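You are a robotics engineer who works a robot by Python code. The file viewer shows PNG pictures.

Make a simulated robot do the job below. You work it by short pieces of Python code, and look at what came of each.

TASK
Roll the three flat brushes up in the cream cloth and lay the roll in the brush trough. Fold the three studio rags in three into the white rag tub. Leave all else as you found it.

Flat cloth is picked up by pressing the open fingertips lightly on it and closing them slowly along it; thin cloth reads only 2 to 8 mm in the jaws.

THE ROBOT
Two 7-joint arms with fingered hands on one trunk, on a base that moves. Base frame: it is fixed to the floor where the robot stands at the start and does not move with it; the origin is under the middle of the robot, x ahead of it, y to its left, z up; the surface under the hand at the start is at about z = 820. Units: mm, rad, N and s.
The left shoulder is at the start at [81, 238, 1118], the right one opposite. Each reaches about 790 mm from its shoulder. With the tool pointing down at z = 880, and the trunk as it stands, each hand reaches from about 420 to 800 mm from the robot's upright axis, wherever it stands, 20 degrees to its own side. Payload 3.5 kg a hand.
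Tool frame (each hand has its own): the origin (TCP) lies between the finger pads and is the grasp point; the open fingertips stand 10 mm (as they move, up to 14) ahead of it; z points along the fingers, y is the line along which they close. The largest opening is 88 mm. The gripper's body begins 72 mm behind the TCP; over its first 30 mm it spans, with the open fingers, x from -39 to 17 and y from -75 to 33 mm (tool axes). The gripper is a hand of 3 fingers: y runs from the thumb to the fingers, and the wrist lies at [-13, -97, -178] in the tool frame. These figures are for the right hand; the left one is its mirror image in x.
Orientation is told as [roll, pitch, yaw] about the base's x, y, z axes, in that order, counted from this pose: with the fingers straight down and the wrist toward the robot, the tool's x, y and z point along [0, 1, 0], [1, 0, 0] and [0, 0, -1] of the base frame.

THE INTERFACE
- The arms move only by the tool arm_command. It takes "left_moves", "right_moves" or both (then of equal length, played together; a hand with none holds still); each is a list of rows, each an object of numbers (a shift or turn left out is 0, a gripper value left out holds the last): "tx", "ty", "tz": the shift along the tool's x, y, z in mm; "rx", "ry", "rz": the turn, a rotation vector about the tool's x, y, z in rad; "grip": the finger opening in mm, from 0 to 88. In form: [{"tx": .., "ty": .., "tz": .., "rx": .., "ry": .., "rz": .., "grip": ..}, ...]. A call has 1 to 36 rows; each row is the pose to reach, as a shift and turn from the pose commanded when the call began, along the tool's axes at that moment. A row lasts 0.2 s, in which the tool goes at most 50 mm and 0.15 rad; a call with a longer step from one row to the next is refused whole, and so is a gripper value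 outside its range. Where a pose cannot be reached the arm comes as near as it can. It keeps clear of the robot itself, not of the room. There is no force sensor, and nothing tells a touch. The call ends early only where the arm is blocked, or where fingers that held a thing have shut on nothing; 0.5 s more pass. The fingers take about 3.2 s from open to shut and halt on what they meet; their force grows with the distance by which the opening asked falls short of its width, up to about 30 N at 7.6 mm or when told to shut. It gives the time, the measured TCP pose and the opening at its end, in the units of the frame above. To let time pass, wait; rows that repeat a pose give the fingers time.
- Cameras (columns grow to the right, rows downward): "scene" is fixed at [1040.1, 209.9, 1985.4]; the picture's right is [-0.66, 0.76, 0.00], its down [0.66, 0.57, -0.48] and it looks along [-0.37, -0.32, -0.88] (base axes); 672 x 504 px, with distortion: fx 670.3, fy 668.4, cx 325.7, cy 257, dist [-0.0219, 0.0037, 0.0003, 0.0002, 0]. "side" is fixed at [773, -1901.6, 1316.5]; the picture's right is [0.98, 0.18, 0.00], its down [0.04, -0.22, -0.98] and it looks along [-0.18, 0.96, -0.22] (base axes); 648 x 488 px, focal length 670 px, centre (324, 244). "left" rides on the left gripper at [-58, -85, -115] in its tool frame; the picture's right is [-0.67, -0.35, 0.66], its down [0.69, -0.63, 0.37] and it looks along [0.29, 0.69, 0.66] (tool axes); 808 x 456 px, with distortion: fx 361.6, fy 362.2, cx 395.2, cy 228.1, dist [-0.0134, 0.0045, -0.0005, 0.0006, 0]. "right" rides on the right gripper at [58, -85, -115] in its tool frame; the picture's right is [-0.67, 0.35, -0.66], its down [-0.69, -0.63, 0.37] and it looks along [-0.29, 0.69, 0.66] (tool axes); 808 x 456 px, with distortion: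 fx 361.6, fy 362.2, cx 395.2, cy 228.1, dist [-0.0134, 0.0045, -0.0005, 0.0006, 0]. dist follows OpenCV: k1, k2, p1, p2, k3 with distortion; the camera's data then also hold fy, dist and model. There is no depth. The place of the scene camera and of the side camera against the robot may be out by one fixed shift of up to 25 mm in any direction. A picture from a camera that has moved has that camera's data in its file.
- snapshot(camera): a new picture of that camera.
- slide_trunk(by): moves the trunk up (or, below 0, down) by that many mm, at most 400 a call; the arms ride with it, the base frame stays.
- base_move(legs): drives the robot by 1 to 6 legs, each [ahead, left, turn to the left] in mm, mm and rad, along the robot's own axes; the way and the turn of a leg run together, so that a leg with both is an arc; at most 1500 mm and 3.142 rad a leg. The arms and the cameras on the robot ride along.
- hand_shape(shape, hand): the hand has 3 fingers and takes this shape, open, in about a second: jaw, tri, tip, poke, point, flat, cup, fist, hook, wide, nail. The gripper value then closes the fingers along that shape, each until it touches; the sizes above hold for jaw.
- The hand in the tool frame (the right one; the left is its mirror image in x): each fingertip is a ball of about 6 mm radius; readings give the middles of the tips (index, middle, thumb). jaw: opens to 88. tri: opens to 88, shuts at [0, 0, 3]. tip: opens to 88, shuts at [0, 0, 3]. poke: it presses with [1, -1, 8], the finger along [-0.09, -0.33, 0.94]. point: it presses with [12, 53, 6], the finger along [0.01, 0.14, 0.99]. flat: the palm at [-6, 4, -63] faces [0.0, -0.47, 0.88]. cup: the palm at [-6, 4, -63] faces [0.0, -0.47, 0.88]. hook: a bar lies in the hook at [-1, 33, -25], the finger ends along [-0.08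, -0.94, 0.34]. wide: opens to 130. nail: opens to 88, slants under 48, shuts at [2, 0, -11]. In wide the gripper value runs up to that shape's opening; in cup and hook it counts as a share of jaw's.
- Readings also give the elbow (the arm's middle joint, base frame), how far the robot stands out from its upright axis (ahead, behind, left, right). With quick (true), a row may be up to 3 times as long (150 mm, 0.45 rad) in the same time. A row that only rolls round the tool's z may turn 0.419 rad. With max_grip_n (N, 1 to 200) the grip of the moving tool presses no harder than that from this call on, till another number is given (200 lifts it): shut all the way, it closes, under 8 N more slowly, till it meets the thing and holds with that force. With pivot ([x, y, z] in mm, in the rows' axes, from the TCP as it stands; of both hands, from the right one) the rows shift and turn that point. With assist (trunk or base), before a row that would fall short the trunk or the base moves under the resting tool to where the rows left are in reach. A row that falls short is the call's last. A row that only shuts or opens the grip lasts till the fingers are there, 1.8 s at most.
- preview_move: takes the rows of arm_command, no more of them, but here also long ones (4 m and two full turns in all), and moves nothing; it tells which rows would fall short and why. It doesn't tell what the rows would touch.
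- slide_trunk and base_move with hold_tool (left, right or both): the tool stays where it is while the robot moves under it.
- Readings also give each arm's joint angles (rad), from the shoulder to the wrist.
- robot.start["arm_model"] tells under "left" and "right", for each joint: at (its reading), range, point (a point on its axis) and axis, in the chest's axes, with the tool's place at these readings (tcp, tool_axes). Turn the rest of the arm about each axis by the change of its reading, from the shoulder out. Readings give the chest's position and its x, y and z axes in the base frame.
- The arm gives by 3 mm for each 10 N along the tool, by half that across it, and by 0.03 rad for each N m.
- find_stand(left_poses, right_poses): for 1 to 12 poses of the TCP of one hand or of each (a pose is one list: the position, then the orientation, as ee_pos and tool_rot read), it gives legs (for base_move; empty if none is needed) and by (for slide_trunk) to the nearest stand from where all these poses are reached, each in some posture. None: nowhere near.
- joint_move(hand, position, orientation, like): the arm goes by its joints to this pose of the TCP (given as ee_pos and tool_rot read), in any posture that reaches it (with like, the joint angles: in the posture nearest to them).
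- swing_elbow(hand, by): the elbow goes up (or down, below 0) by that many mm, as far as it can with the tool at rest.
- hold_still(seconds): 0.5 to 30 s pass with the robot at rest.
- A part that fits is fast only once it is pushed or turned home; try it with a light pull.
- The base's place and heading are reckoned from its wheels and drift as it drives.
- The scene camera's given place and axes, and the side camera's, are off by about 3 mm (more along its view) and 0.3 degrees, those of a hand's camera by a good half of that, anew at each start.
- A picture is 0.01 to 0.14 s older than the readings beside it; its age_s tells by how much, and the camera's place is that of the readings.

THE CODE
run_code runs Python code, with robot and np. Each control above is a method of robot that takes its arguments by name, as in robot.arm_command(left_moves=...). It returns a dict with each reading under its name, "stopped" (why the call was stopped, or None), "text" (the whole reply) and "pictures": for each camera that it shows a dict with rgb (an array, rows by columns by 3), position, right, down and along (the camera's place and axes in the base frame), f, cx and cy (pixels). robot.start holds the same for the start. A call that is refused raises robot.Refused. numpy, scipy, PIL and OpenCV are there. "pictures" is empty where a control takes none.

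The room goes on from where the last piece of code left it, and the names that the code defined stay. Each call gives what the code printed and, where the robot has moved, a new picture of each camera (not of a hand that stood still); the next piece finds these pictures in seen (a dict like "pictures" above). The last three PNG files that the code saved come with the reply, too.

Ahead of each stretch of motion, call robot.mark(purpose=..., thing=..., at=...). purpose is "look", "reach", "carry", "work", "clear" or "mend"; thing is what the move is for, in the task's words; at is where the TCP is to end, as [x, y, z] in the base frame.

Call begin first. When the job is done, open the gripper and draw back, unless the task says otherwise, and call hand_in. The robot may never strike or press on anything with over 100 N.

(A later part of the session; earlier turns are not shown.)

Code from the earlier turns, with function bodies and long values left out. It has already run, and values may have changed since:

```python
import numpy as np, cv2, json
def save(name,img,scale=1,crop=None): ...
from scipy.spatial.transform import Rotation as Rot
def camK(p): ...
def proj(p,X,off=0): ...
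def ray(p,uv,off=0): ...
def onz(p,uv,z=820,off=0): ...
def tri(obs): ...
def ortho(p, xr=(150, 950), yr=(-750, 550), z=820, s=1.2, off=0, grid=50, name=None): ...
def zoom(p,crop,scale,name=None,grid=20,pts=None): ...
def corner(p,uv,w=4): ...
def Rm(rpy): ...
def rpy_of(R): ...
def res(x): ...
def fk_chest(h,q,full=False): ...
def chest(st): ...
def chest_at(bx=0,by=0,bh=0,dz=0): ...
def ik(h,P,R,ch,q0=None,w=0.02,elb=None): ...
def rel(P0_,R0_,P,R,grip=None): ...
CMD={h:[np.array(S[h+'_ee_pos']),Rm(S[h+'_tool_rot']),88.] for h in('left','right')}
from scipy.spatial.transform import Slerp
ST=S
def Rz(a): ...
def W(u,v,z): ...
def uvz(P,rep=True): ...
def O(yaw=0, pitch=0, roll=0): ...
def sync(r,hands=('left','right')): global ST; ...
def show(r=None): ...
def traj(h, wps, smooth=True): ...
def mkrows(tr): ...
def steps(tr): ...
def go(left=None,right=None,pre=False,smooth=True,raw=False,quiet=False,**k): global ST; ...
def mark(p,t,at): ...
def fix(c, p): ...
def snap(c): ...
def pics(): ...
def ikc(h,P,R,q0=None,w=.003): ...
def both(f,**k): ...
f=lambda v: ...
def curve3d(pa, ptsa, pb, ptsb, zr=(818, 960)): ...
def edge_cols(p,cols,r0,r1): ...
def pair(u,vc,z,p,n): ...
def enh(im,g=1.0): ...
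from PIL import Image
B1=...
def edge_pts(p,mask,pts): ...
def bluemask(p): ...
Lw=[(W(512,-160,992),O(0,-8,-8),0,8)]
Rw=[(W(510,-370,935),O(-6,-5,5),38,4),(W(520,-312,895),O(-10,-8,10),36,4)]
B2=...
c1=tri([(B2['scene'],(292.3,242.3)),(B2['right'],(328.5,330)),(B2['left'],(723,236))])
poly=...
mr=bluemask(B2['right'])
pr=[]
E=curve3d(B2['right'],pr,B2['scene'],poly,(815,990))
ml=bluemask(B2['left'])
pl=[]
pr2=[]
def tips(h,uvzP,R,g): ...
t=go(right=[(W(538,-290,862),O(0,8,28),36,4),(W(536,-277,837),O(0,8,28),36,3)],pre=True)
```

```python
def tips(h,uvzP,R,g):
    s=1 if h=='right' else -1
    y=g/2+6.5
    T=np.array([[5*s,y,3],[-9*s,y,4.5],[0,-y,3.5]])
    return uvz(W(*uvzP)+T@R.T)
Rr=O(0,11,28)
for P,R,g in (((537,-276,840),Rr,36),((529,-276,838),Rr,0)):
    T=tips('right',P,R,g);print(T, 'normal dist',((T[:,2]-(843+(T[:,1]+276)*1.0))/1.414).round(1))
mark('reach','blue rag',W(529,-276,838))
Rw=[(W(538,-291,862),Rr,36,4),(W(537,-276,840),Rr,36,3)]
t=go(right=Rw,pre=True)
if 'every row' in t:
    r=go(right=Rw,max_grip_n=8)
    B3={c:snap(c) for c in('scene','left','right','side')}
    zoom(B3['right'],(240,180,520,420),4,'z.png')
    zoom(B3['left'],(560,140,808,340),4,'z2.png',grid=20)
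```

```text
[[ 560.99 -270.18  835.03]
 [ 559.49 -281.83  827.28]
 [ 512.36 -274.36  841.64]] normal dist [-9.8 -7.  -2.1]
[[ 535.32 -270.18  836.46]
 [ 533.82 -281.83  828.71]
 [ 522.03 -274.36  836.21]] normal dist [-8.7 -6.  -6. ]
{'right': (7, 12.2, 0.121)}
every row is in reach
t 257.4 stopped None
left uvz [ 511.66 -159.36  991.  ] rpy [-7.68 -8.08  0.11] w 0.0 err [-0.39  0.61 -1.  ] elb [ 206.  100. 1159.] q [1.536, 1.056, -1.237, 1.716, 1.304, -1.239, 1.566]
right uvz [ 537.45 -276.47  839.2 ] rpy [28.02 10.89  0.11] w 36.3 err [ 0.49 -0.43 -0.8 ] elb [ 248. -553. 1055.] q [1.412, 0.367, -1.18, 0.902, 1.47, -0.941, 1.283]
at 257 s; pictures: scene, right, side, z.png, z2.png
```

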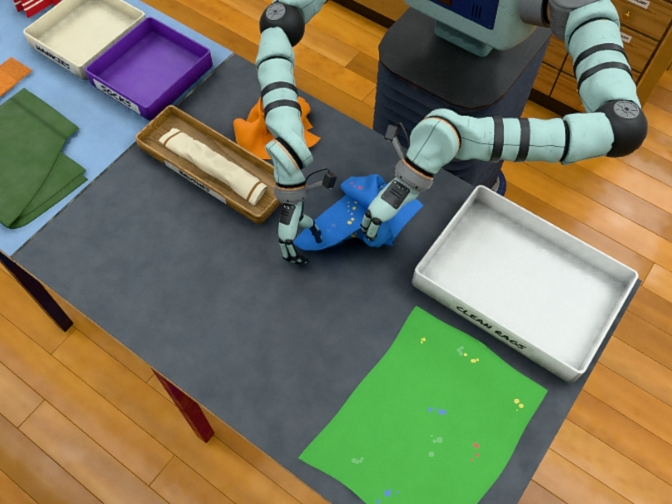

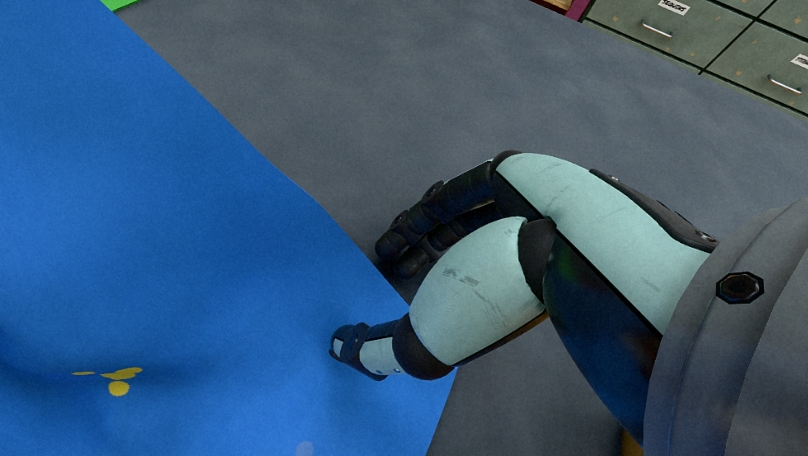

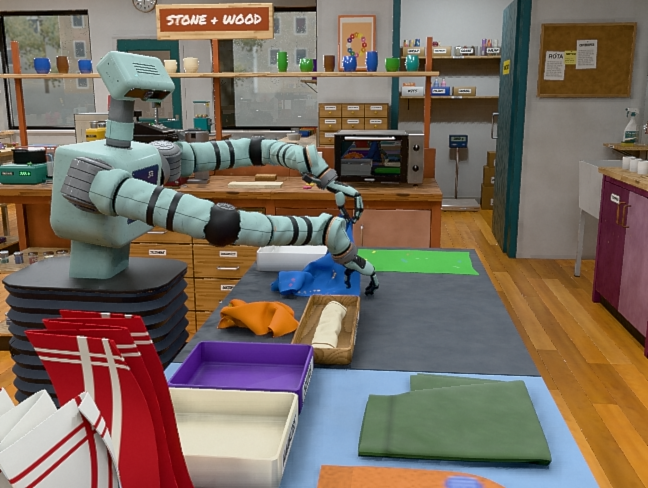

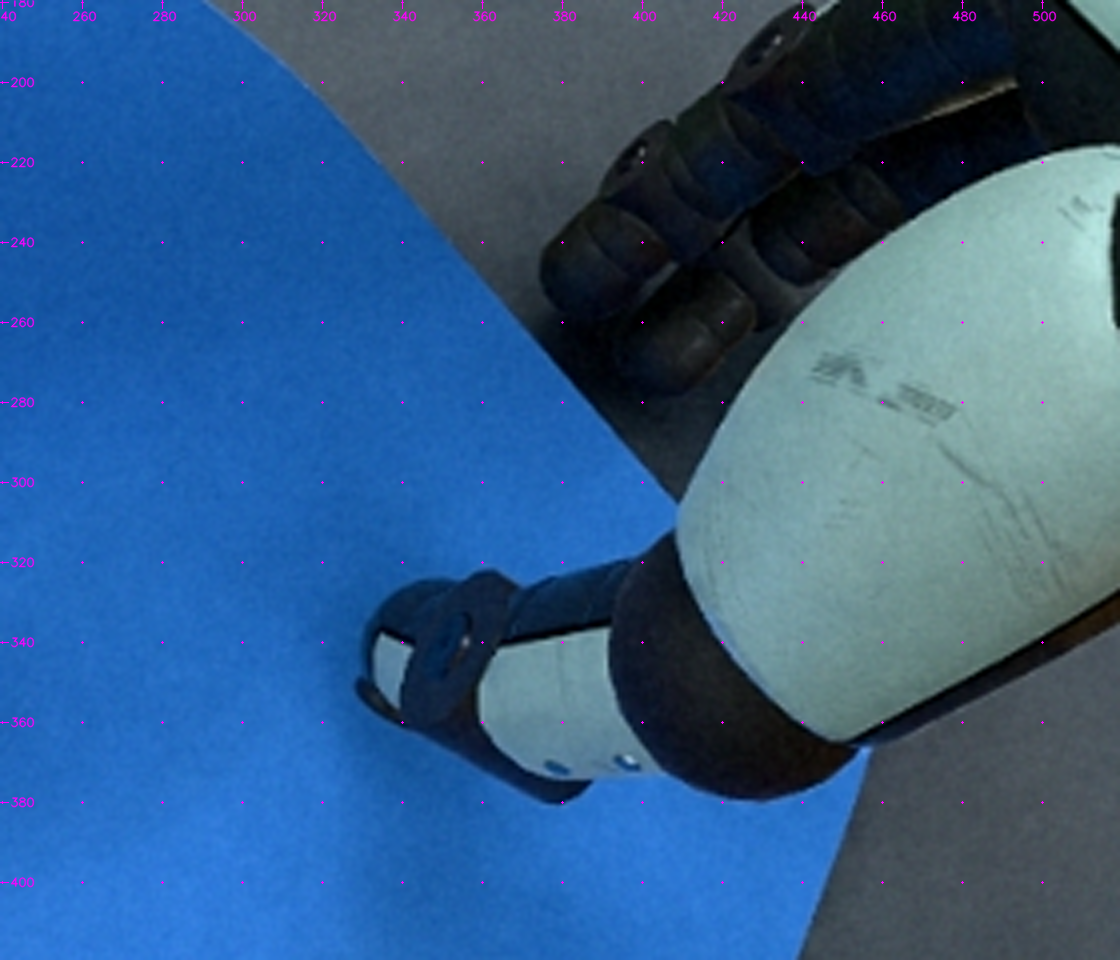

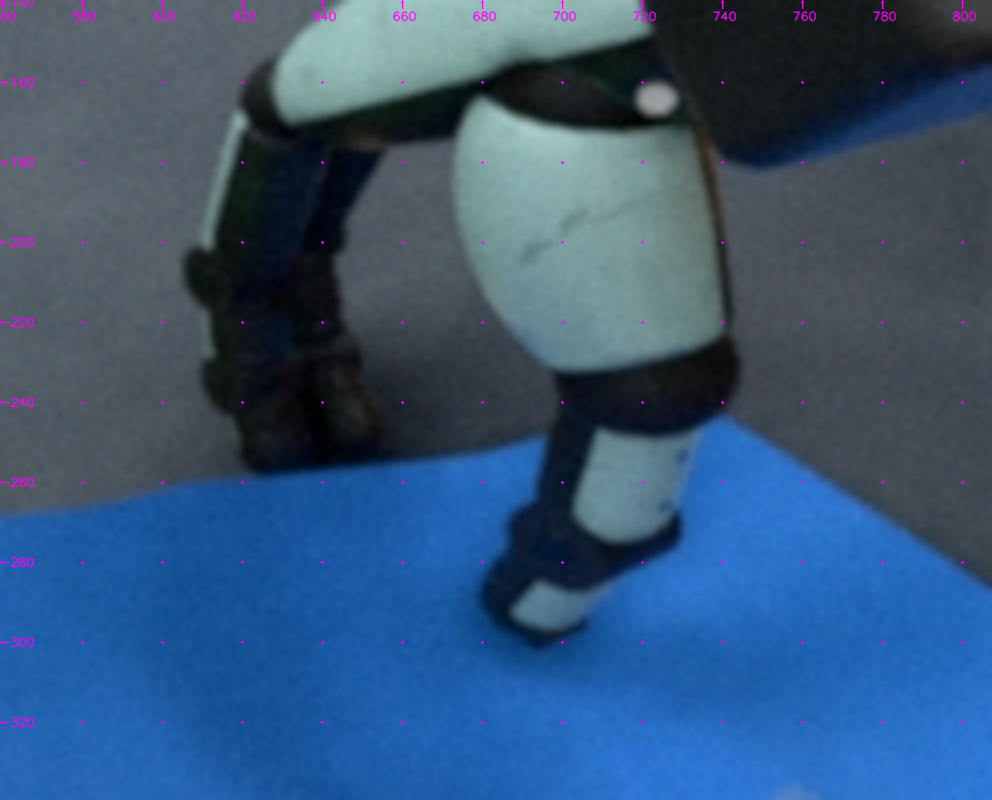

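```python
zoom(B3['scene'],(270,200,370,280),10,'z.png',grid=10)
mr=bluemask(B3['right']);pr=[]
for y in (300,285,270,255,240,220,200,170,140):
    xs=np.where(mr[y,:412])[0]; pr.append((xs.max()+.5,y))
ms=bluemask(B3['scene']);poly=[]
for x in range(298,345,3):
    ys=np.where(ms[215:270,x])[0]
    if len(ys): poly.append((x,ys.max()+215.5))
print(poly)
print(curve3d(B3['right'],pr,B3['scene'],poly,(815,990)))
T=np.array(ST['right_fingertips']);print(uvz(np.array(ST['right_ee_pos'])+T@Rm(ST['right_tool_rot']).T))
```

```text
[(298, np.float64(246.5)), (301, np.float64(248.5)), (304, np.float64(249.5)), (307, np.float64(249.5)), (310, np.float64(249.5)), (313, np.float64(249.5)), (316, np.float64(249.5)), (319, np.float64(249.5)), (322, np.float64(248.5)), (325, np.float64(247.5)), (328, np.float64(246.5)), (331, np.float64(245.5)), (334, np.float64(244.5)), (337, np.float64(243.5)), (340, np.float64(241.5)), (343, np.float64(239.5))]
[[ 543.43 -287.96  831.5     0.08]
 [ 543.49 -279.79  839.5     0.08]
 [ 543.25 -272.26  847.5     0.04]
 [ 543.22 -265.28  854.5     0.04]
 [ 543.19 -258.8   861.      0.09]
 [ 542.73 -250.76  869.5     0.08]
 [ 541.03 -243.8   879.      0.13]
 [ 537.42 -233.17  891.5     0.04]
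 [ 534.91 -225.36  902.      0.15]]
[[ 561.06 -270.51  834.4 ]
 [ 560.3  -282.51  826.09]
 [ 511.89 -275.23  840.78]]
at 257 s; pictures: z.png
```

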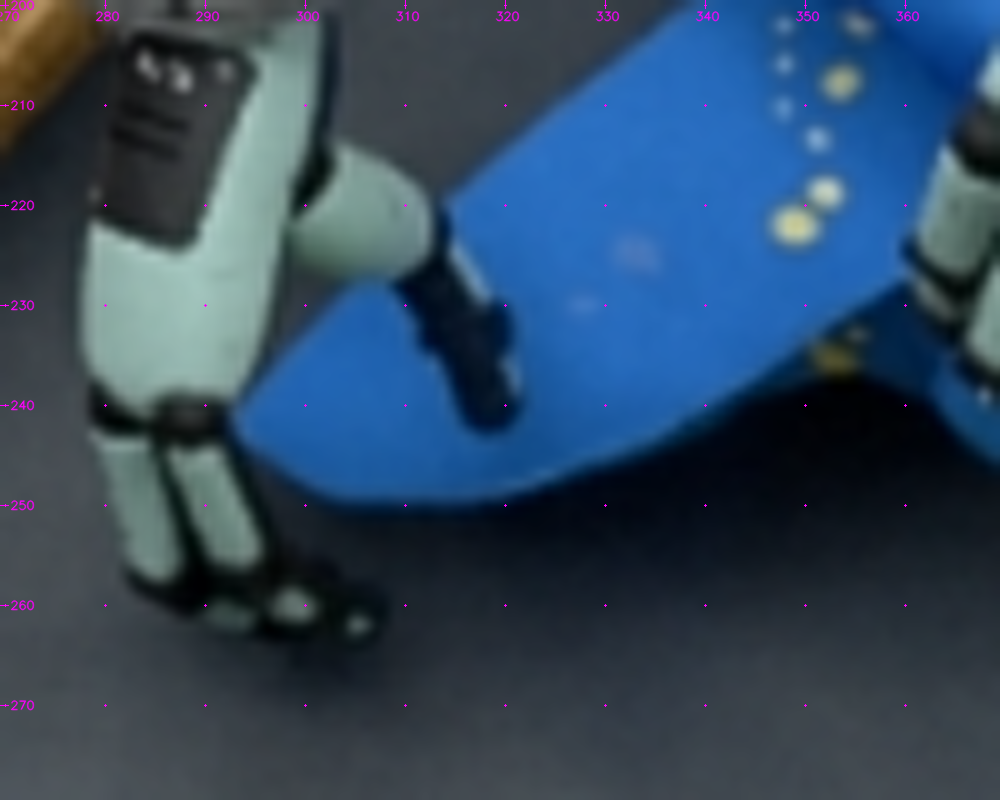

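```python
r=go(right=[(W(527,-275,837.5),Rr,0,9),(None,None,0,2)],max_grip_n=8)
B4={c:snap(c) for c in('scene','left','right','side')}
zoom(B4['right'],(240,180,520,420),4,'z.png')
zoom(B4['left'],(560,140,808,340),4,'z2.png',grid=20)
```

```text
t 260.6 stopped None
left uvz [ 511.66 -159.36  990.9 ] rpy [-7.68 -8.08  0.11] w 0.0 err [-0.39  0.61 -1.1 ] elb [ 206.  100. 1159.] q [1.536, 1.056, -1.237, 1.716, 1.304, -1.239, 1.566]
right uvz [ 527.76 -275.97  836.5 ] rpy [28.02 10.89  0.11] w 7.8 err [ 0.84 -0.91 -1.  ] elb [ 247. -562. 1053.] q [1.398, 0.394, -1.194, 0.977, 1.431, -0.944, 1.349]
at 262 s; pictures: scene, right, side, z.png, z2.png
```

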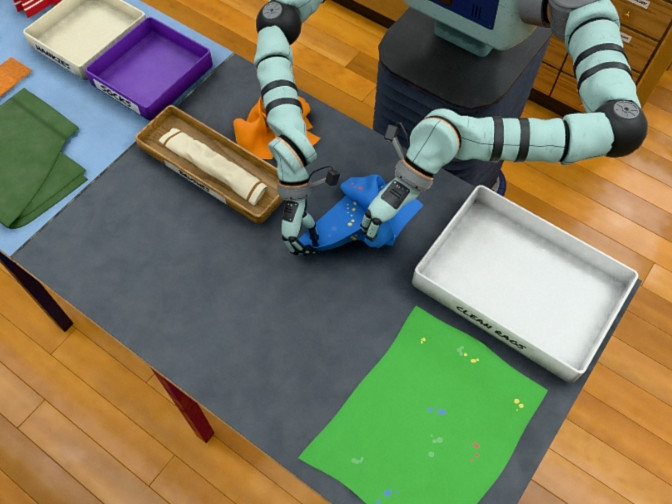

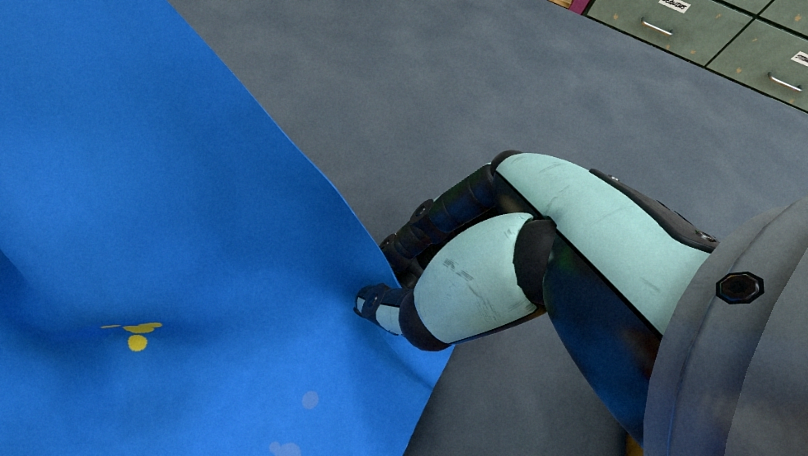

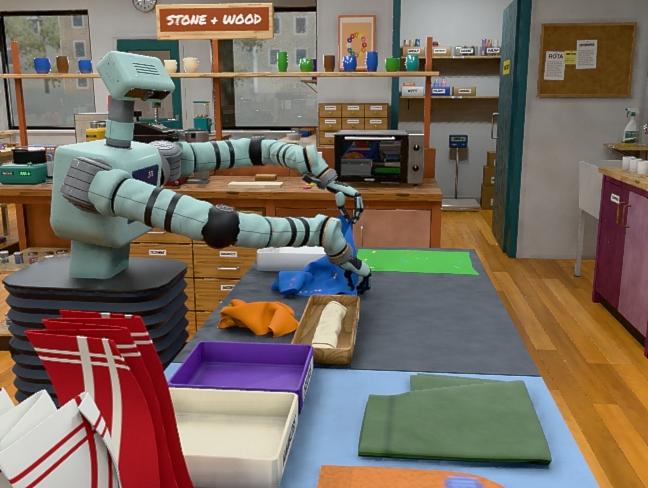

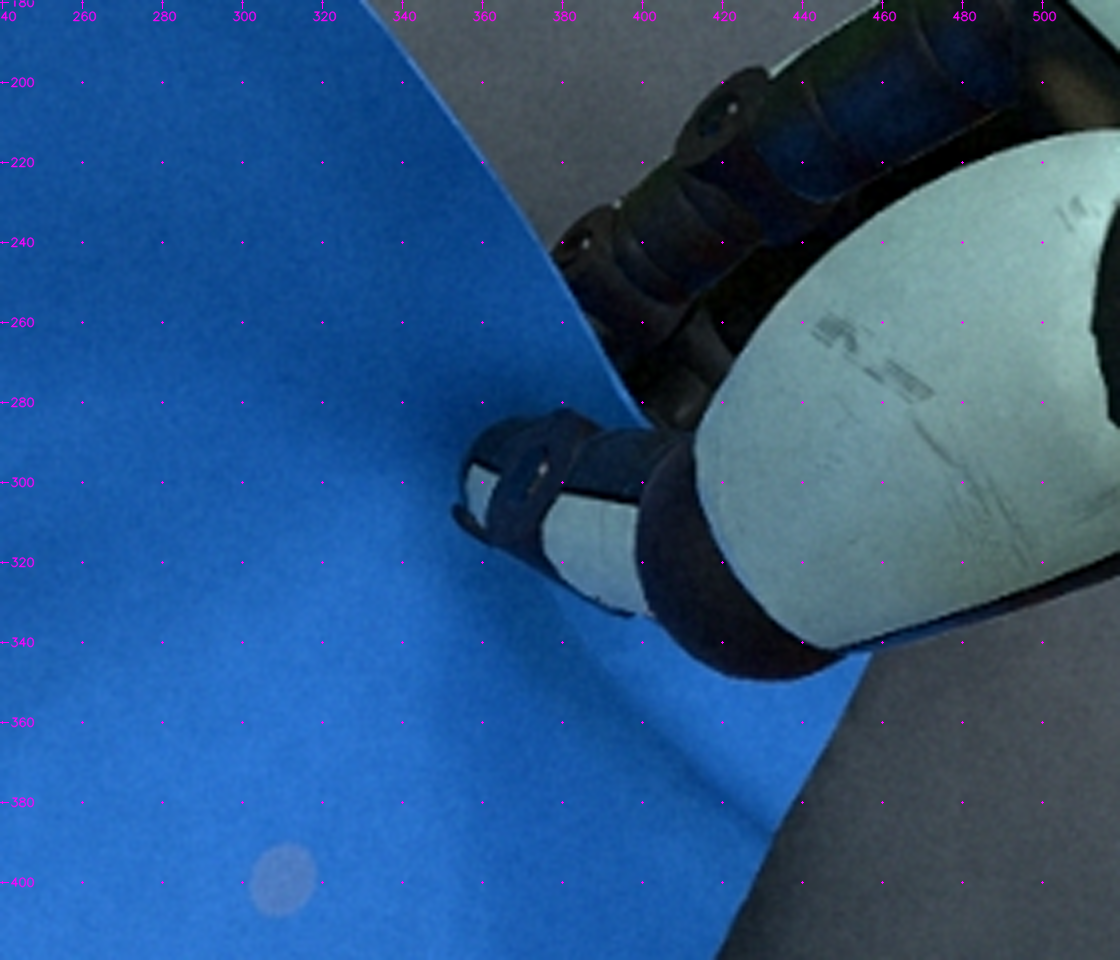

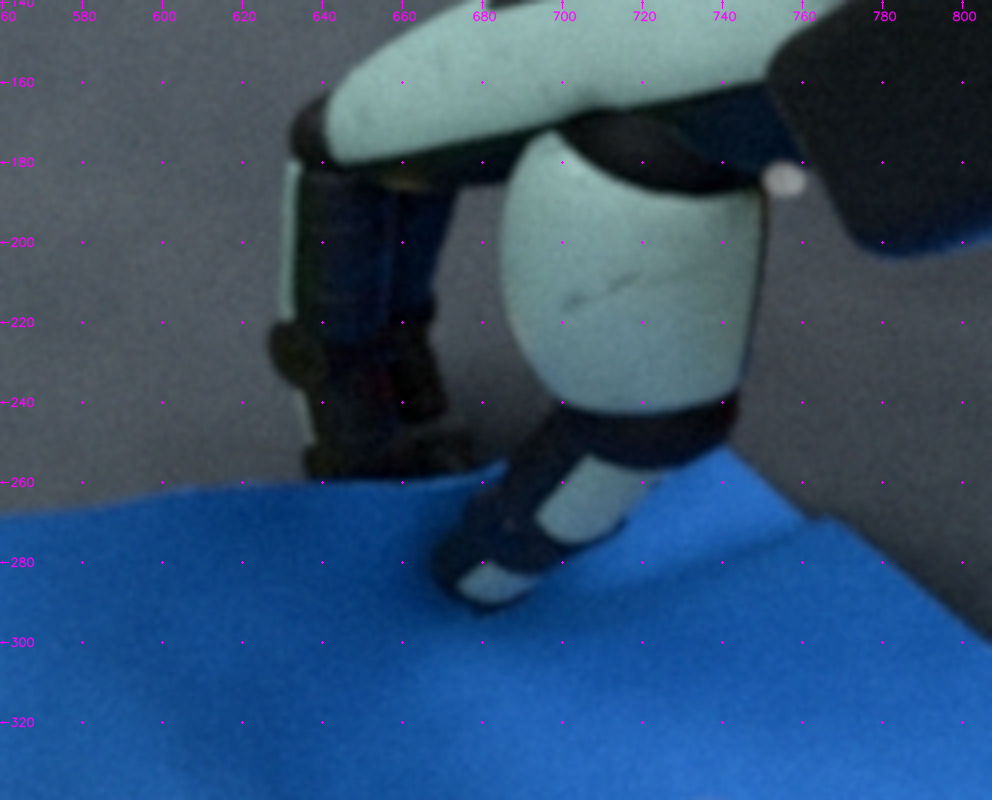

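```python
ims=[zoom(B[ 'left'],(370,250,470,370),4,grid=10) for B in (B1,B2,B3,B4)]
Image.fromarray(np.hstack(ims)).save('z.png')
print(ST['trunk travel left (down, up)'],ST['robot x, y, heading'],ST['chest position'],ST['stands out'])
for pit in (0,-15,-30,-45):
  for u in (420,480):
    for z in (1200,1250):
        print(pit,u,z,ikc('left',W(u,-218,z),O(0,pit,0)),ikc('right',W(u,-408,z),O(0,pit,0)))
```

```text
[-209.0, 245.0] [-90.2, -327.3, 0.075] [-69.2, -322.3, 1131.7] [700.0, 230.0, 480.0, 320.0]
0 420 1200 (array([ 2.06,  0.96, -1.19,  1.63,  2.07, -1.94,  1.76]), 0.0, array([ 205.,   40., 1286.])) (array([ 1.96,  0.94, -1.04,  1.63,  2.06, -2.06,  1.79]), 0.0, array([ 212., -661., 1265.]))
0 420 1250 (array([ 2.14,  0.92, -1.14,  1.48,  2.16, -2.06,  1.72]), 0.0, array([ 202.,   24., 1304.])) (array([ 2.03,  0.88, -0.96,  1.48,  2.15, -2.21,  1.78]), 0.0, array([ 213., -642., 1281.]))
0 480 1200 (array([ 1.95,  0.8 , -1.03,  1.34,  1.93, -2.  ,  1.59]), 0.0, array([ 233.,    6., 1254.])) (array([ 1.88,  0.77, -0.89,  1.34,  1.89, -2.1 ,  1.6 ]), 0.0, array([ 238., -624., 1236.]))
0 480 1250 (array([ 2.02,  0.74, -0.93,  1.18,  1.97, -2.14,  1.56]), 0.0, array([ 233.,  -17., 1271.])) (array([ 1.98,  0.72, -0.86,  1.18,  1.95, -2.18,  1.55]), 0.0, array([ 233., -602., 1263.]))
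-15 420 1200 (array([ 1.93,  1.  , -1.05,  1.87,  1.78, -1.97,  1.9 ]), 0.0, array([ 210.,   59., 1258.])) (array([ 1.8 ,  0.94, -0.87,  1.86,  1.77, -2.12,  1.91]), 0.0, array([ 219., -675., 1228.]))
-15 420 1250 (array([ 2.03,  0.98, -1.02,  1.74,  1.87, -2.02,  1.84]), 0.0, array([ 205.,   47., 1281.])) (array([ 1.91,  0.92, -0.85,  1.74,  1.87, -2.17,  1.86]), 0.0, array([ 216., -662., 1255.]))
-15 480 1200 (array([ 1.9 ,  0.9 , -1.05,  1.62,  1.64, -1.84,  1.68]), 0.0, array([ 225.,   38., 1245.])) (array([ 1.8 ,  0.86, -0.9 ,  1.62,  1.62, -1.94,  1.67]), 0.0, array([ 231., -655., 1222.]))
-15 480 1250 (array([ 1.98,  0.87, -1.  ,  1.49,  1.72, -1.91,  1.62]), 0.0, array([ 223.,   22., 1266.])) (array([ 1.9 ,  0.83, -0.86,  1.49,  1.69, -2.01,  1.62]), 0.0, array([ 229., -639., 1246.]))
-30 420 1200 (array([ 1.86,  1.03, -1.04,  2.07,  1.48, -1.96,  2.02]), 0.0, array([ 209.,   72., 1241.])) (array([ 1.6 ,  0.87, -0.7 ,  2.06,  1.46, -2.22,  1.96]), 0.0, array([ 230., -675., 1173.]))
-30 420 1250 (array([ 1.97,  1.03, -1.03,  1.96,  1.58, -1.95,  1.94]), 0.0, array([ 201.,   65., 1270.])) (array([ 1.72,  0.87, -0.68,  1.96,  1.56, -2.25,  1.91]), 0.0, array([ 229., -666., 1207.]))
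-30 480 1200 (array([ 1.86,  0.98, -1.11,  1.84,  1.33, -1.74,  1.83]), 0.0, array([ 217.,   59., 1238.])) (array([ 1.69,  0.9 , -0.87,  1.84,  1.29, -1.87,  1.75]), 0.0, array([ 228., -674., 1196.]))
-30 480 1250 (array([ 1.97,  0.97, -1.1 ,  1.74,  1.43, -1.74,  1.74]), 0.0, array([ 211.,   50., 1264.])) (array([ 1.79,  0.88, -0.84,  1.74,  1.38, -1.91,  1.69]), 0.0, array([ 227., -662., 1223.]))
-45 420 1200 (array([ 1.77,  1.03, -1.07,  2.22,  1.15, -2.  ,  2.14]), 0.0, array([ 212.,   79., 1219.])) (array([ 1.52,  0.89, -0.76,  2.21,  1.09, -2.13,  1.96]), 0.0, array([ 226., -688., 1151.]))
-45 420 1250 (array([ 1.83,  1.02, -0.98,  2.13,  1.25, -2.  ,  2.04]), 0.0, array([ 210.,   73., 1237.])) (array([ 1.62,  0.88, -0.7 ,  2.13,  1.21, -2.15,  1.91]), 0.0, array([ 228., -678., 1179.]))
-45 480 1200 (array([ 1.77,  1.  , -1.13,  2.  ,  0.98, -1.74,  1.97]), 0.0, array([ 218.,   71., 1215.])) (array([ 1.55,  0.89, -0.83,  2.  ,  0.92, -1.83,  1.79]), 0.0, array([ 228., -683., 1156.]))
-45 480 1250 (array([ 1.86,  1.  , -1.08,  1.92,  1.09, -1.73,  1.88]), 0.0, array([ 214.,   65., 1239.])) (array([ 1.69,  0.92, -0.86,  1.92,  1.04, -1.81,  1.76]), 0.0, array([ 225., -679., 1198.]))
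at 262 s; pictures: z.png
```

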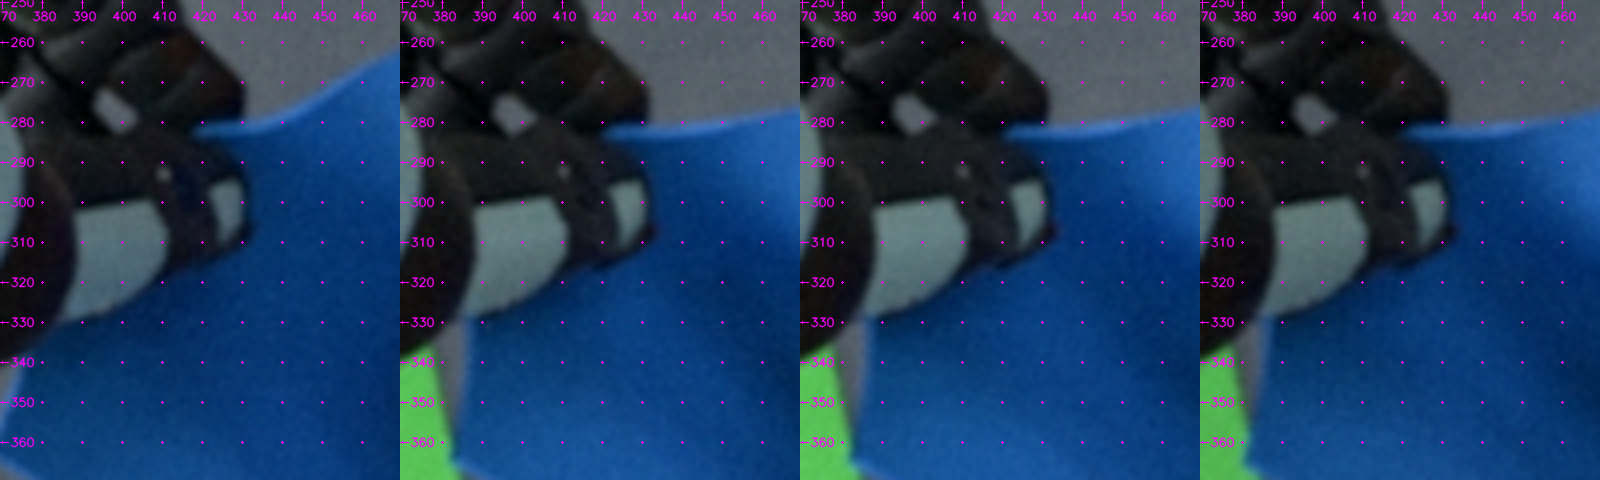

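```python
def sm(x): x=np.clip(x,0,1); return x*x*(3-2*x)
n=22
L0=uvz(CMD['left'][0]);R0p=uvz(CMD['right'][0]);d0=R0p-L0;print(np.linalg.norm(d0))
Ll=[];Rl=[]
sl=Slerp([0,1],Rot.from_matrix(np.array([CMD['left'][1],O(0,-12,0)])));sr=Slerp([0,1],Rot.from_matrix(np.array([CMD['right'][1],O(0,-12,0)])))
a0=np.arctan2(-d0[2],-d0[1])
for i in range(1,n+1):
    x=sm(i/11); y=sm((i-5)/(n-5))
    Lp=L0+(np.array([450,-160,1255])-L0)*y
    a=a0*(1-x);rad=np.hypot(d0[1],d0[2])*(1-sm(i/5))+189*sm(i/5)
    Rp=Lp+np.array([d0[0]*(1-x),-rad*np.cos(a),-rad*np.sin(a)])
    Ll.append((W(*Lp),sl(x).as_matrix(),0));Rl.append((W(*Rp),sr(x).as_matrix(),0))
print(np.array([uvz(a[0]) for a in Rl]).round())
t=go(left=Ll,right=Rl,raw=True,pre=True)
if 'every row' in t:
    mark('carry','blue rag',W(450,-160,1255))
    r=go(left=Ll,right=Rl,raw=True,max_grip_n=9)
    B5={c:snap(c) for c in('scene','left','right','side')}
    zoom(B5['side'],(220,80,420,320),4,'z.png')
```

```text
193.1844973076256
[[ 527. -278.  840.]
 [ 526. -286.  848.]
 [ 524. -298.  861.]
 [ 522. -311.  877.]
 [ 521. -323.  897.]
 [ 518. -334.  921.]
 [ 514. -342.  950.]
 [ 510. -346.  982.]
 [ 505. -348. 1014.]
 [ 499. -349. 1043.]
 [ 494. -349. 1067.]
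 [ 489. -349. 1089.]
 [ 484. -349. 1112.]
 [ 478. -349. 1135.]
 [ 473. -349. 1158.]
 [ 468. -349. 1180.]
 [ 463. -349. 1200.]
 [ 459. -349. 1218.]
 [ 455. -349. 1233.]
 [ 452. -349. 1245.]
 [ 451. -349. 1252.]
 [ 450. -349. 1255.]]
{'left': (22, 23.8, 0.021), 'right': (22, 32.5, 0.086)}
every row is in reach
t 269.5 stopped None
left uvz [ 450.01 -159.91 1254.1 ] rpy [  0.17 -11.69  -0.  ] w 0.0 err [ 0.    0.09 -0.9 ] elb [ 176.   76. 1295.] q [2.087, 1.117, -1.168, 1.634, 1.908, -1.817, 1.567]
right uvz [ 450.42 -350.18 1254.3 ] rpy [ -0.   -11.97  -0.  ] w 4.4 err [ 0.52 -1.15 -0.7 ] elb [ 208. -610. 1307.] q [2.161, 0.798, -1.18, 1.468, 1.873, -1.895, 1.737]
at 271 s; pictures: scene, right, left, side, z.png
```

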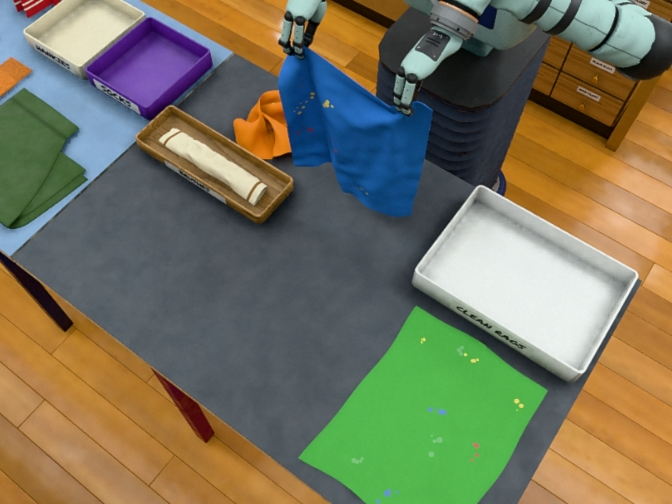

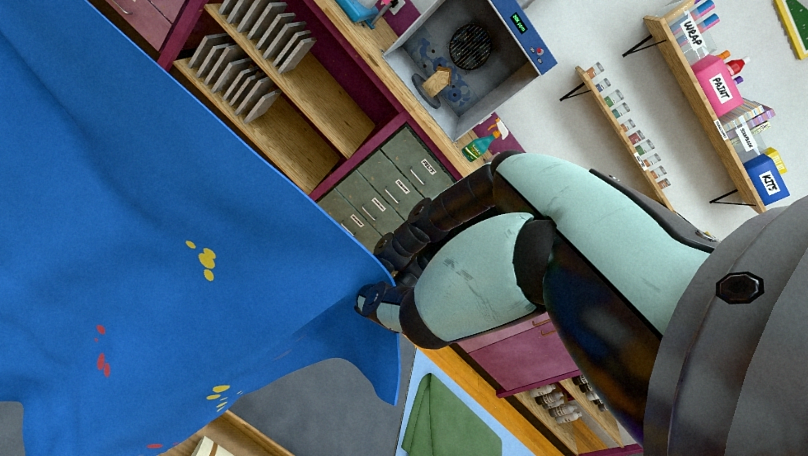

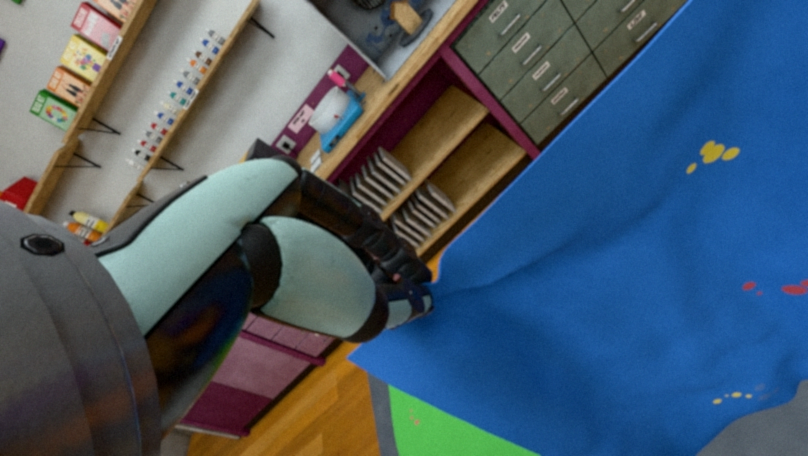

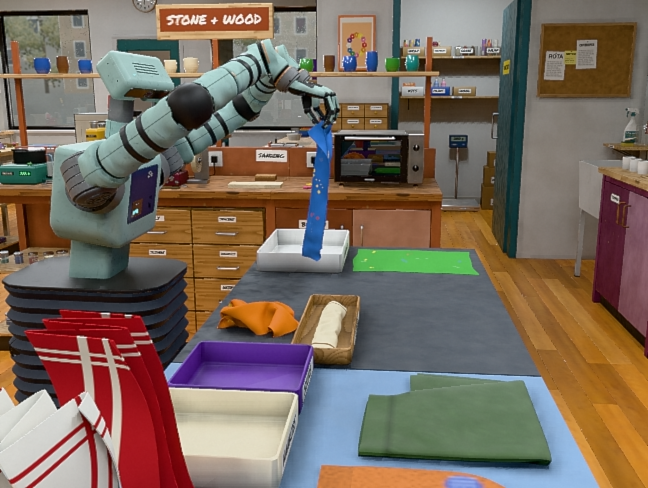

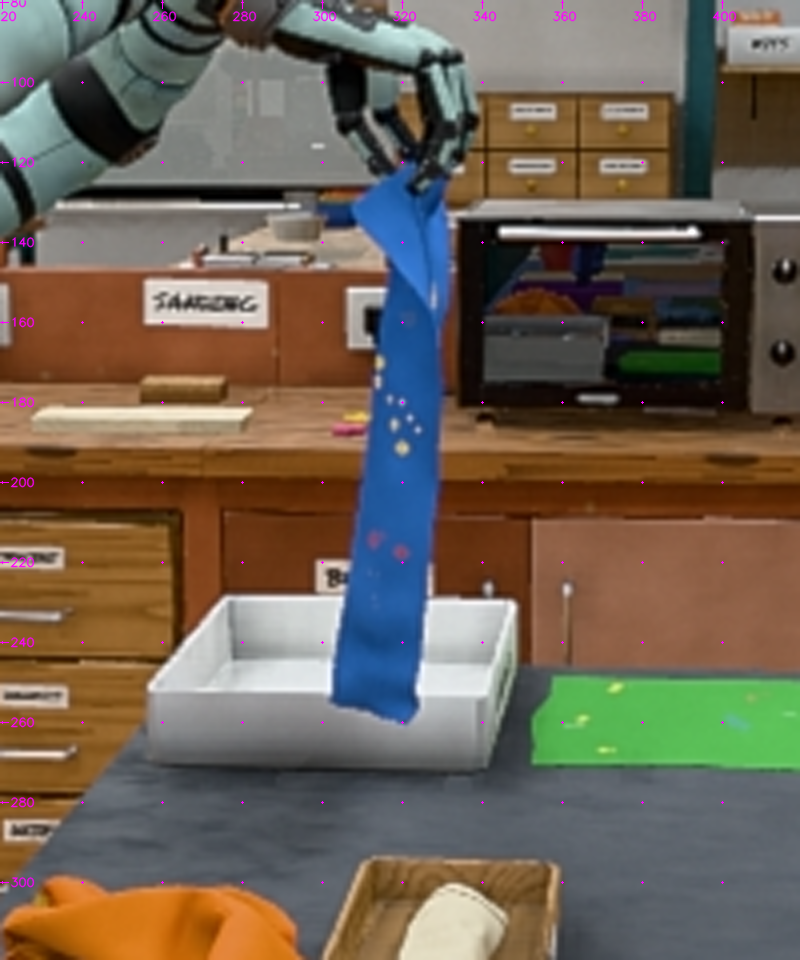

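```python
zoom(B5['scene'],(260,20,460,230),5,'z.png',grid=10)
Image.fromarray(enh(B5['right']['rgb'])).save('r.png')
Image.fromarray(enh(B5['left']['rgb'])).save('l.png')
```

```text
at 271 s; pictures: z.png, r.png, l.png
```

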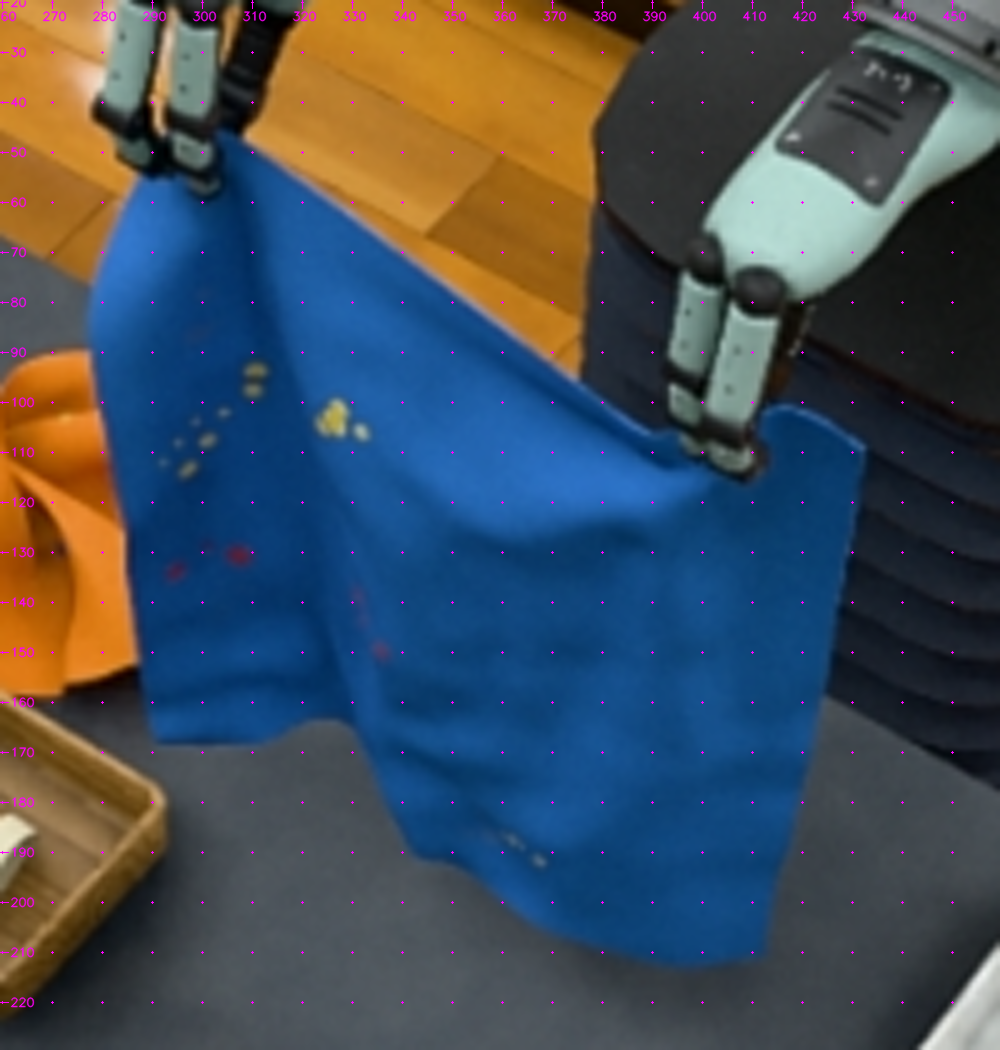

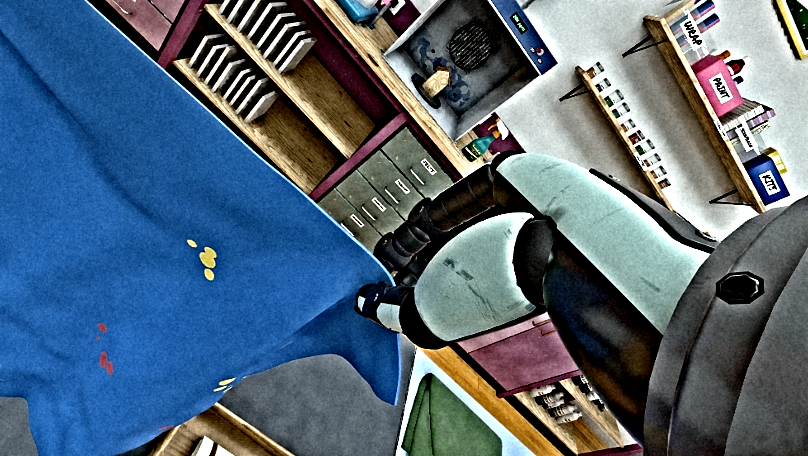

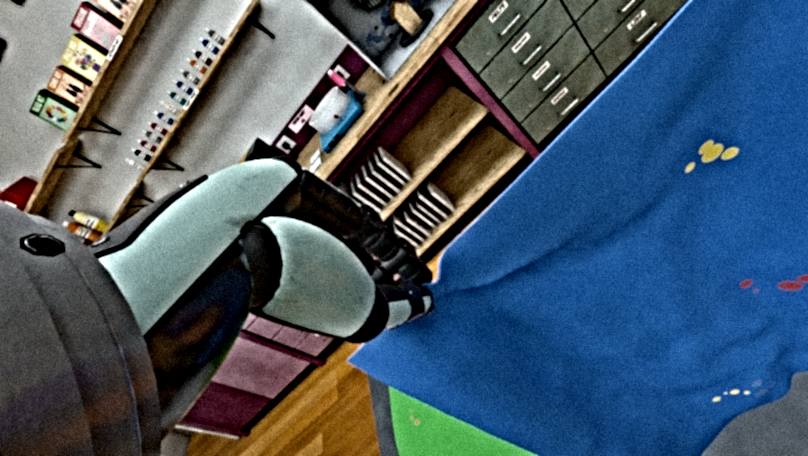

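```python
S=B5['scene'];D=B5['side']
print('RB',tri([(S,(290.5,168)),(D,(322.5,260))]))
print('RB',tri([(S,(290.5,168)),(D,(302.5,255))]))
print('TL',tri([(S,(432.5,109)),(B5['left'],(348,357))]))
print('TR',tri([(D,(307.5,132)),(B5['right'],(396,405))]))
print('yel',tri([(S,(326,103)),(B5['left'],(712,152)),(B5['right'],(207,259))]))
print('red',tri([(S,(335.5,150)),(B5['left'],(748,286)),(B5['right'],(101,329))]))
hem=[(290.5,168),(300,168),(312,168),(322,163.5),(330,165),(336,177),(343,190.5),(352,193),(362,201),(375,208.5),(395,212.5),(412,211)]
for z in (895,905): print(onz(S,hem,z).round())
mr=bluemask(B5['right'])
print(curve3d(B5['left'],[(700,450),(715,432),(735,418),(760,411),(785,403),(797,393),(803,381)],S,hem,(860,960)))
print(curve3d(B5['right'],[(3,401),(15,401),(23,404),(23,430),(25,450)],S,hem,(860,960)))
```

```text
RB (array([ 457.55, -381.74,  935.76]), [0.6675421977113317, 0.6675421977113083])
RB (array([ 430.65, -386.88,  936.73]), [24.649069267052635, 24.649069267052628])
TL (array([ 439.53, -123.93, 1262.17]), [2.1139992001219885, 2.1139992001220778])
TR (array([ 423.17, -384.37, 1241.33]), [0.13996893326785537, 0.13996893326808682])
yel (array([ 462.7 , -291.55, 1184.14]), [1.1380505641316727, 1.419226893965495, 0.6379600614982499])
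red (array([ 456.52, -276.14, 1069.68]), [0.6481995883761185, 1.5110978002671296, 1.1506625787747418])
[[ 436. -401.  895.]
 [ 424. -386.  895.]
 [ 410. -366.  895.]
 [ 389. -357.  895.]
 [ 382. -341.  895.]
 [ 399. -314.  895.]
 [ 418. -284.  895.]
 [ 412. -266.  895.]
 [ 416. -239.  895.]
 [ 416. -208.  895.]
 [ 400. -172.  895.]
 [ 378. -147.  895.]]
[[ 441. -397.  905.]
 [ 430. -381.  905.]
 [ 416. -362.  905.]
 [ 395. -352.  905.]
 [ 388. -337.  905.]
 [ 405. -310.  905.]
 [ 424. -280.  905.]
 [ 418. -262.  905.]
 [ 422. -235.  905.]
 [ 422. -205.  905.]
 [ 406. -169.  905.]
 [ 384. -144.  905.]]
[[ 432.21 -176.69  937.      0.09]
 [ 437.82 -194.86  934.5     0.03]
 [ 439.07 -213.69  935.      0.05]
 [ 436.22 -230.75  931.      0.06]
 [ 433.38 -247.55  930.      0.09]
 [ 434.79 -258.64  931.      0.08]
 [ 438.73 -267.94  932.5     0.12]]
[[ 433.37 -260.59  928.      0.05]
 [ 436.46 -266.5   929.5     0.06]
 [ 437.02 -272.21  930.5     0.06]
 [ 425.5  -286.28  922.5     0.07]
 [ 416.95 -298.07  918.      0.04]]
at 271 s; pictures: none, as the robot has not moved
```

```python
print(onz(S,hem,933).round())
import time,shutil
print(shutil.which('gcc'),shutil.which('cc'))
try:
    import numba;print('numba')
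except Exception as e: print(e)
try:
    import matplotlib;print('mpl')
except Exception as e: print(e)
def simfold(paths,L,Lb,mu,N=48,T=None,dt=1.5e-4,nsnap=12,rel=0.8,muc=None,th=3.0):
    # paths: list of arrays (t,u,z,pitch_deg); batch. node 0,1 are held. z=0 floor
    B=len(paths);L=np.broadcast_to(np.array(L,float),(B,));Lb=np.broadcast_to(np.array(Lb,float),(B,));mu=np.broadcast_to(np.array(mu,float),(B,))
    ds=(L/(N-1))[:,None];m=ds/9810;k=4e4/ds;Bb=(Lb**3)[:,None]
    T=max(p[-1,0] for p in paths);ts=np.arange(0,T+rel,dt)
    H=np.array([[np.interp(ts,p[:,0],p[:,j]) for j in(1,2,3)] for p in paths])
    x=H[:,0,0][:,None]+0j+1j*(H[:,1,0][:,None]-ds*(np.arange(N)[None]-1));v=np.zeros_like(x)
    snaps=[];kc=3000.;I,J=np.meshgrid(np.arange(N),np.arange(N-1),indexing='ij');far=(np.abs(I-J-.5)>2.6)
    for it,t in enumerate(ts):
        d=np.diff(x,axis=1);l=np.abs(d);e=d/l
        fa=(k*(l-ds)+0.3*(np.diff(v,axis=1)*e.conj()).real)*e
        F=np.zeros_like(x);F[:,:-1]+=fa;F[:,1:]-=fa
        M=Bb/ds*np.angle(e[:,1:]*e[:,:-1].conj())
        tq=np.zeros(d.shape);tq[:,1:]-=M;tq[:,:-1]+=M
        fb=tq/l*1j*e;F[:,1:]+=fb;F[:,:-1]-=fb
        F+=-1j*ds-m*12*v
        pen=np.maximum(0,th/2-x.imag);fn=np.maximum(0,kc*pen-(pen>0)*0.5*v.imag)
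        F+=1j*fn-np.clip(v.real*m/dt*.8,-mu[:,None]*fn,mu[:,None]*fn)
        if it%40==0:
            mid=(x[:,1:]+x[:,:-1])/2
            bb,ii,jj=np.nonzero((np.abs(x[:,:,None]-mid[:,None,:])<ds[:,:,None]*.5+th+3)&far[None])
        if len(bb):
            r_=x[bb,ii]-x[bb,jj];s=np.clip((r_*e[bb,jj].conj()).real/l[bb,jj],0,1);q=r_-s*d[bb,jj];dist=np.abs(q)+1e-9;nn=q/dist
            vr=v[bb,ii]-(1-s)*v[bb,jj]-s*v[bb,jj+1];vv=vr*nn.conj()
            f=np.maximum(0,(dist<th)*(kc*.4*(th-dist)-.2*vv.real));ft=-np.clip(vv.imag*m[bb,0]/dt*.15,-mu[bb]*f,mu[bb]*f)
            ff=(f+1j*ft)*nn
            np.add.at(F,(bb,ii),ff);np.add.at(F,(bb,jj),-(1-s)*ff);np.add.at(F,(bb,jj+1),-s*ff)
        v+=F/m*dt;x+=v*dt
        if t<T:
            h=H[:,0,it]+1j*H[:,1,it];a=np.radians(H[:,2,it]);dirn=-np.sin(a)-1j*np.cos(a)
            x[:,1]=h;x[:,0]=h-dirn*ds[:,0];v[:,:2]=0
        if it%(len(ts)//nsnap)==0: snaps.append(x.copy())
        if abs(t-T)<dt*.6: xT=x.copy()
    return snaps,xT,x.copy()
def drawsim(res,paths,name='sim.png',ur=(-80,200),zr=(-10,340),s=1.2,cols=4,labels=None):
    snaps,xT,xF=res;ims=[]
    for b in range(len(paths)):
        im=np.full((int((zr[1]-zr[0])*s),int((ur[1]-ur[0])*s),3),255,np.uint8)
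        px=lambda x:np.c_[(x.real-ur[0])*s,(zr[1]-x.imag)*s].round().astype(np.int32)
        for u in range(ur[0],ur[1],20): cv2.line(im,tuple(px(np.array([u+0j]))[0]),tuple(px(np.array([u-8j]))[0]),(0,0,0) if u%100 else (255,0,0),1)
        for sn in snaps: cv2.polylines(im,[px(sn[b])],False,(170,170,170),1,cv2.LINE_AA)
        cv2.polylines(im,[px(paths[b][:,1]+1j*paths[b][:,2])],False,(0,160,0),1,cv2.LINE_AA)
        cv2.polylines(im,[px(xT[b])],False,(0,0,255),1,cv2.LINE_AA);cv2.polylines(im,[px(xF[b])],False,(255,0,0),2,cv2.LINE_AA)
        if labels: cv2.putText(im,labels[b],(4,14),0,.45,(0,0,0),1,cv2.LINE_AA)
        ims.append(im)
    while len(ims)%cols: ims.append(np.full_like(ims[0],255))
    Image.fromarray(np.vstack([np.hstack(ims[i:i+cols]) for i in range(0,len(ims),cols)])).save(name)
def foldinfo(x):
    u=x.real;du=np.sign(np.diff(u));i=np.where(du[1:]*du[:-1]<0)[0]+1
    return 'held %.0f'%u[0],[(round(1-j/(len(u)-1),2),round(u[j])) for j in i],'hem %.0f'%u[-1],'h %.0f'%x.imag.max()
def mkpath(pts,sp=110):
    pts=np.array(pts,float);t=np.r_[0,np.cumsum(np.maximum(np.linalg.norm(np.diff(pts[:,:2],axis=0),axis=1)/sp,.2))];return np.c_[t,pts]
L=333;Lh=L-8
P=mkpath([(0,Lh+5,0),(115,Lh-111,0),(-5,Lh-222,0),(105,22,20)])
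paths=[P]*4;t0=time.time()
res=simfold(paths,L,[12,18,24,18],[.6,.6,.6,.3]);print(time.time()-t0)
drawsim(res,paths,labels=['12','18','24','18 mu.3'])
for b in range(4): print(foldinfo(res[2][b]))
```

```text
[[ 457. -383.  933.]
 [ 446. -368.  933.]
 [ 432. -349.  933.]
 [ 412. -340.  933.]
 [ 405. -325.  933.]
 [ 422. -298.  933.]
 [ 440. -269.  933.]
 [ 434. -252.  933.]
 [ 438. -226.  933.]
 [ 438. -197.  933.]
 [ 423. -161.  933.]
 [ 401. -137.  933.]]
None None
No module named 'numba'
No module named 'matplotlib'
6.8107006549835205
('held 113', [(np.float64(0.7), 22), (np.float64(0.45), 105), (np.float64(0.06), -19)], 'hem -0', 'h 15')
('held 113', [(np.float64(0.7), 25), (np.float64(0.45), 101), (np.float64(0.06), -19)], 'hem -2', 'h 21')
('held 105', [(np.float64(0.77), 37), (np.float64(0.51), 108), (np.float64(0.09), -20)], 'hem 2', 'h 29')
('held 110', [(np.float64(0.7), 22), (np.float64(0.38), 121)], 'hem -2', 'h 21')
at 271 s; pictures: sim.png
```

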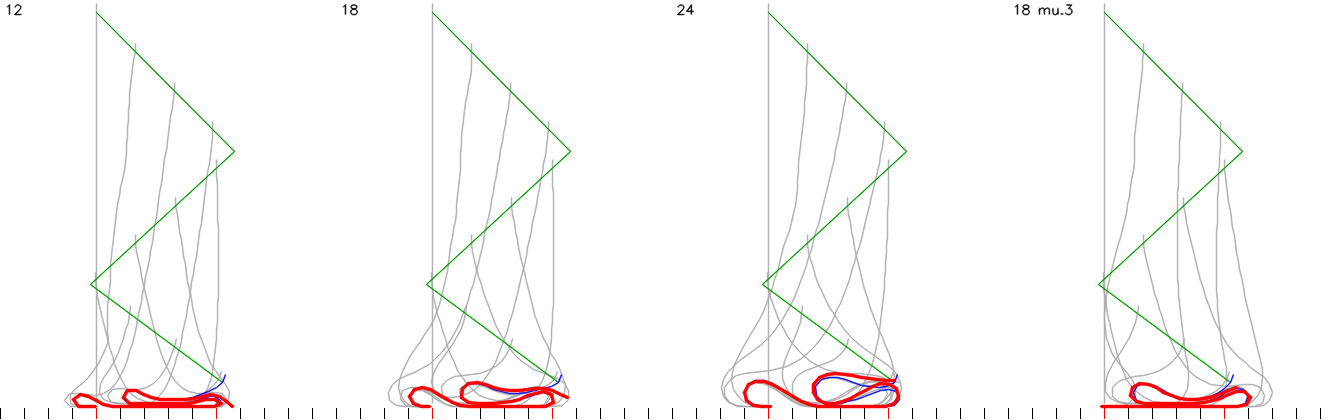

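```python
def trial(pts,L=333,combos=((13,.6),(18,.6),(24,.6),(18,.3),(18,.9),(24,.9),(13,.3),(24,.3)),name='sim.png',**k):
    P=mkpath(pts);paths=[P]*len(combos)
    res=simfold(paths,L,[c[0] for c in combos],[c[1] for c in combos],**k)
    drawsim(res,paths,name,ur=(-100,180),labels=[str(c) for c in combos])
    for b,c in enumerate(combos): print(c,str(foldinfo(res[2][b])).replace('np.float64',''))
    return res
res=trial([(-70,Lh+8,-8),(70,Lh-40,-8),(122,Lh-92,-8),(60,Lh-135,0),(-25,Lh-200,0),(30,75,-5),(80,32,-12)])
```

```text
(13, 0.6) ('held 96', [((0.68), -5), ((0.38), 89)], 'hem -37', 'h 15')
(18, 0.6) ('held 94', [((0.68), -5), ((0.38), 86)], 'hem -37', 'h 21')
(24, 0.6) ('held 85', [((0.72), 1), ((0.4), 92)], 'hem -39', 'h 28')
(18, 0.3) ('held 91', [((0.68), -8), ((0.36), 89)], 'hem -29', 'h 21')
(18, 0.9) ('held 94', [((0.68), -4), ((0.38), 85)], 'hem -42', 'h 21')
(24, 0.9) ('held 88', [((0.72), 4), ((0.43), 92)], 'hem -44', 'h 28')
(13, 0.3) ('held 98', [((0.68), -5), ((0.36), 92)], 'hem -28', 'h 16')
(24, 0.3) ('held 64', [((0.77), -9), ((0.4), 96)], 'hem -30', 'h 27')
at 271 s; pictures: sim.png
```

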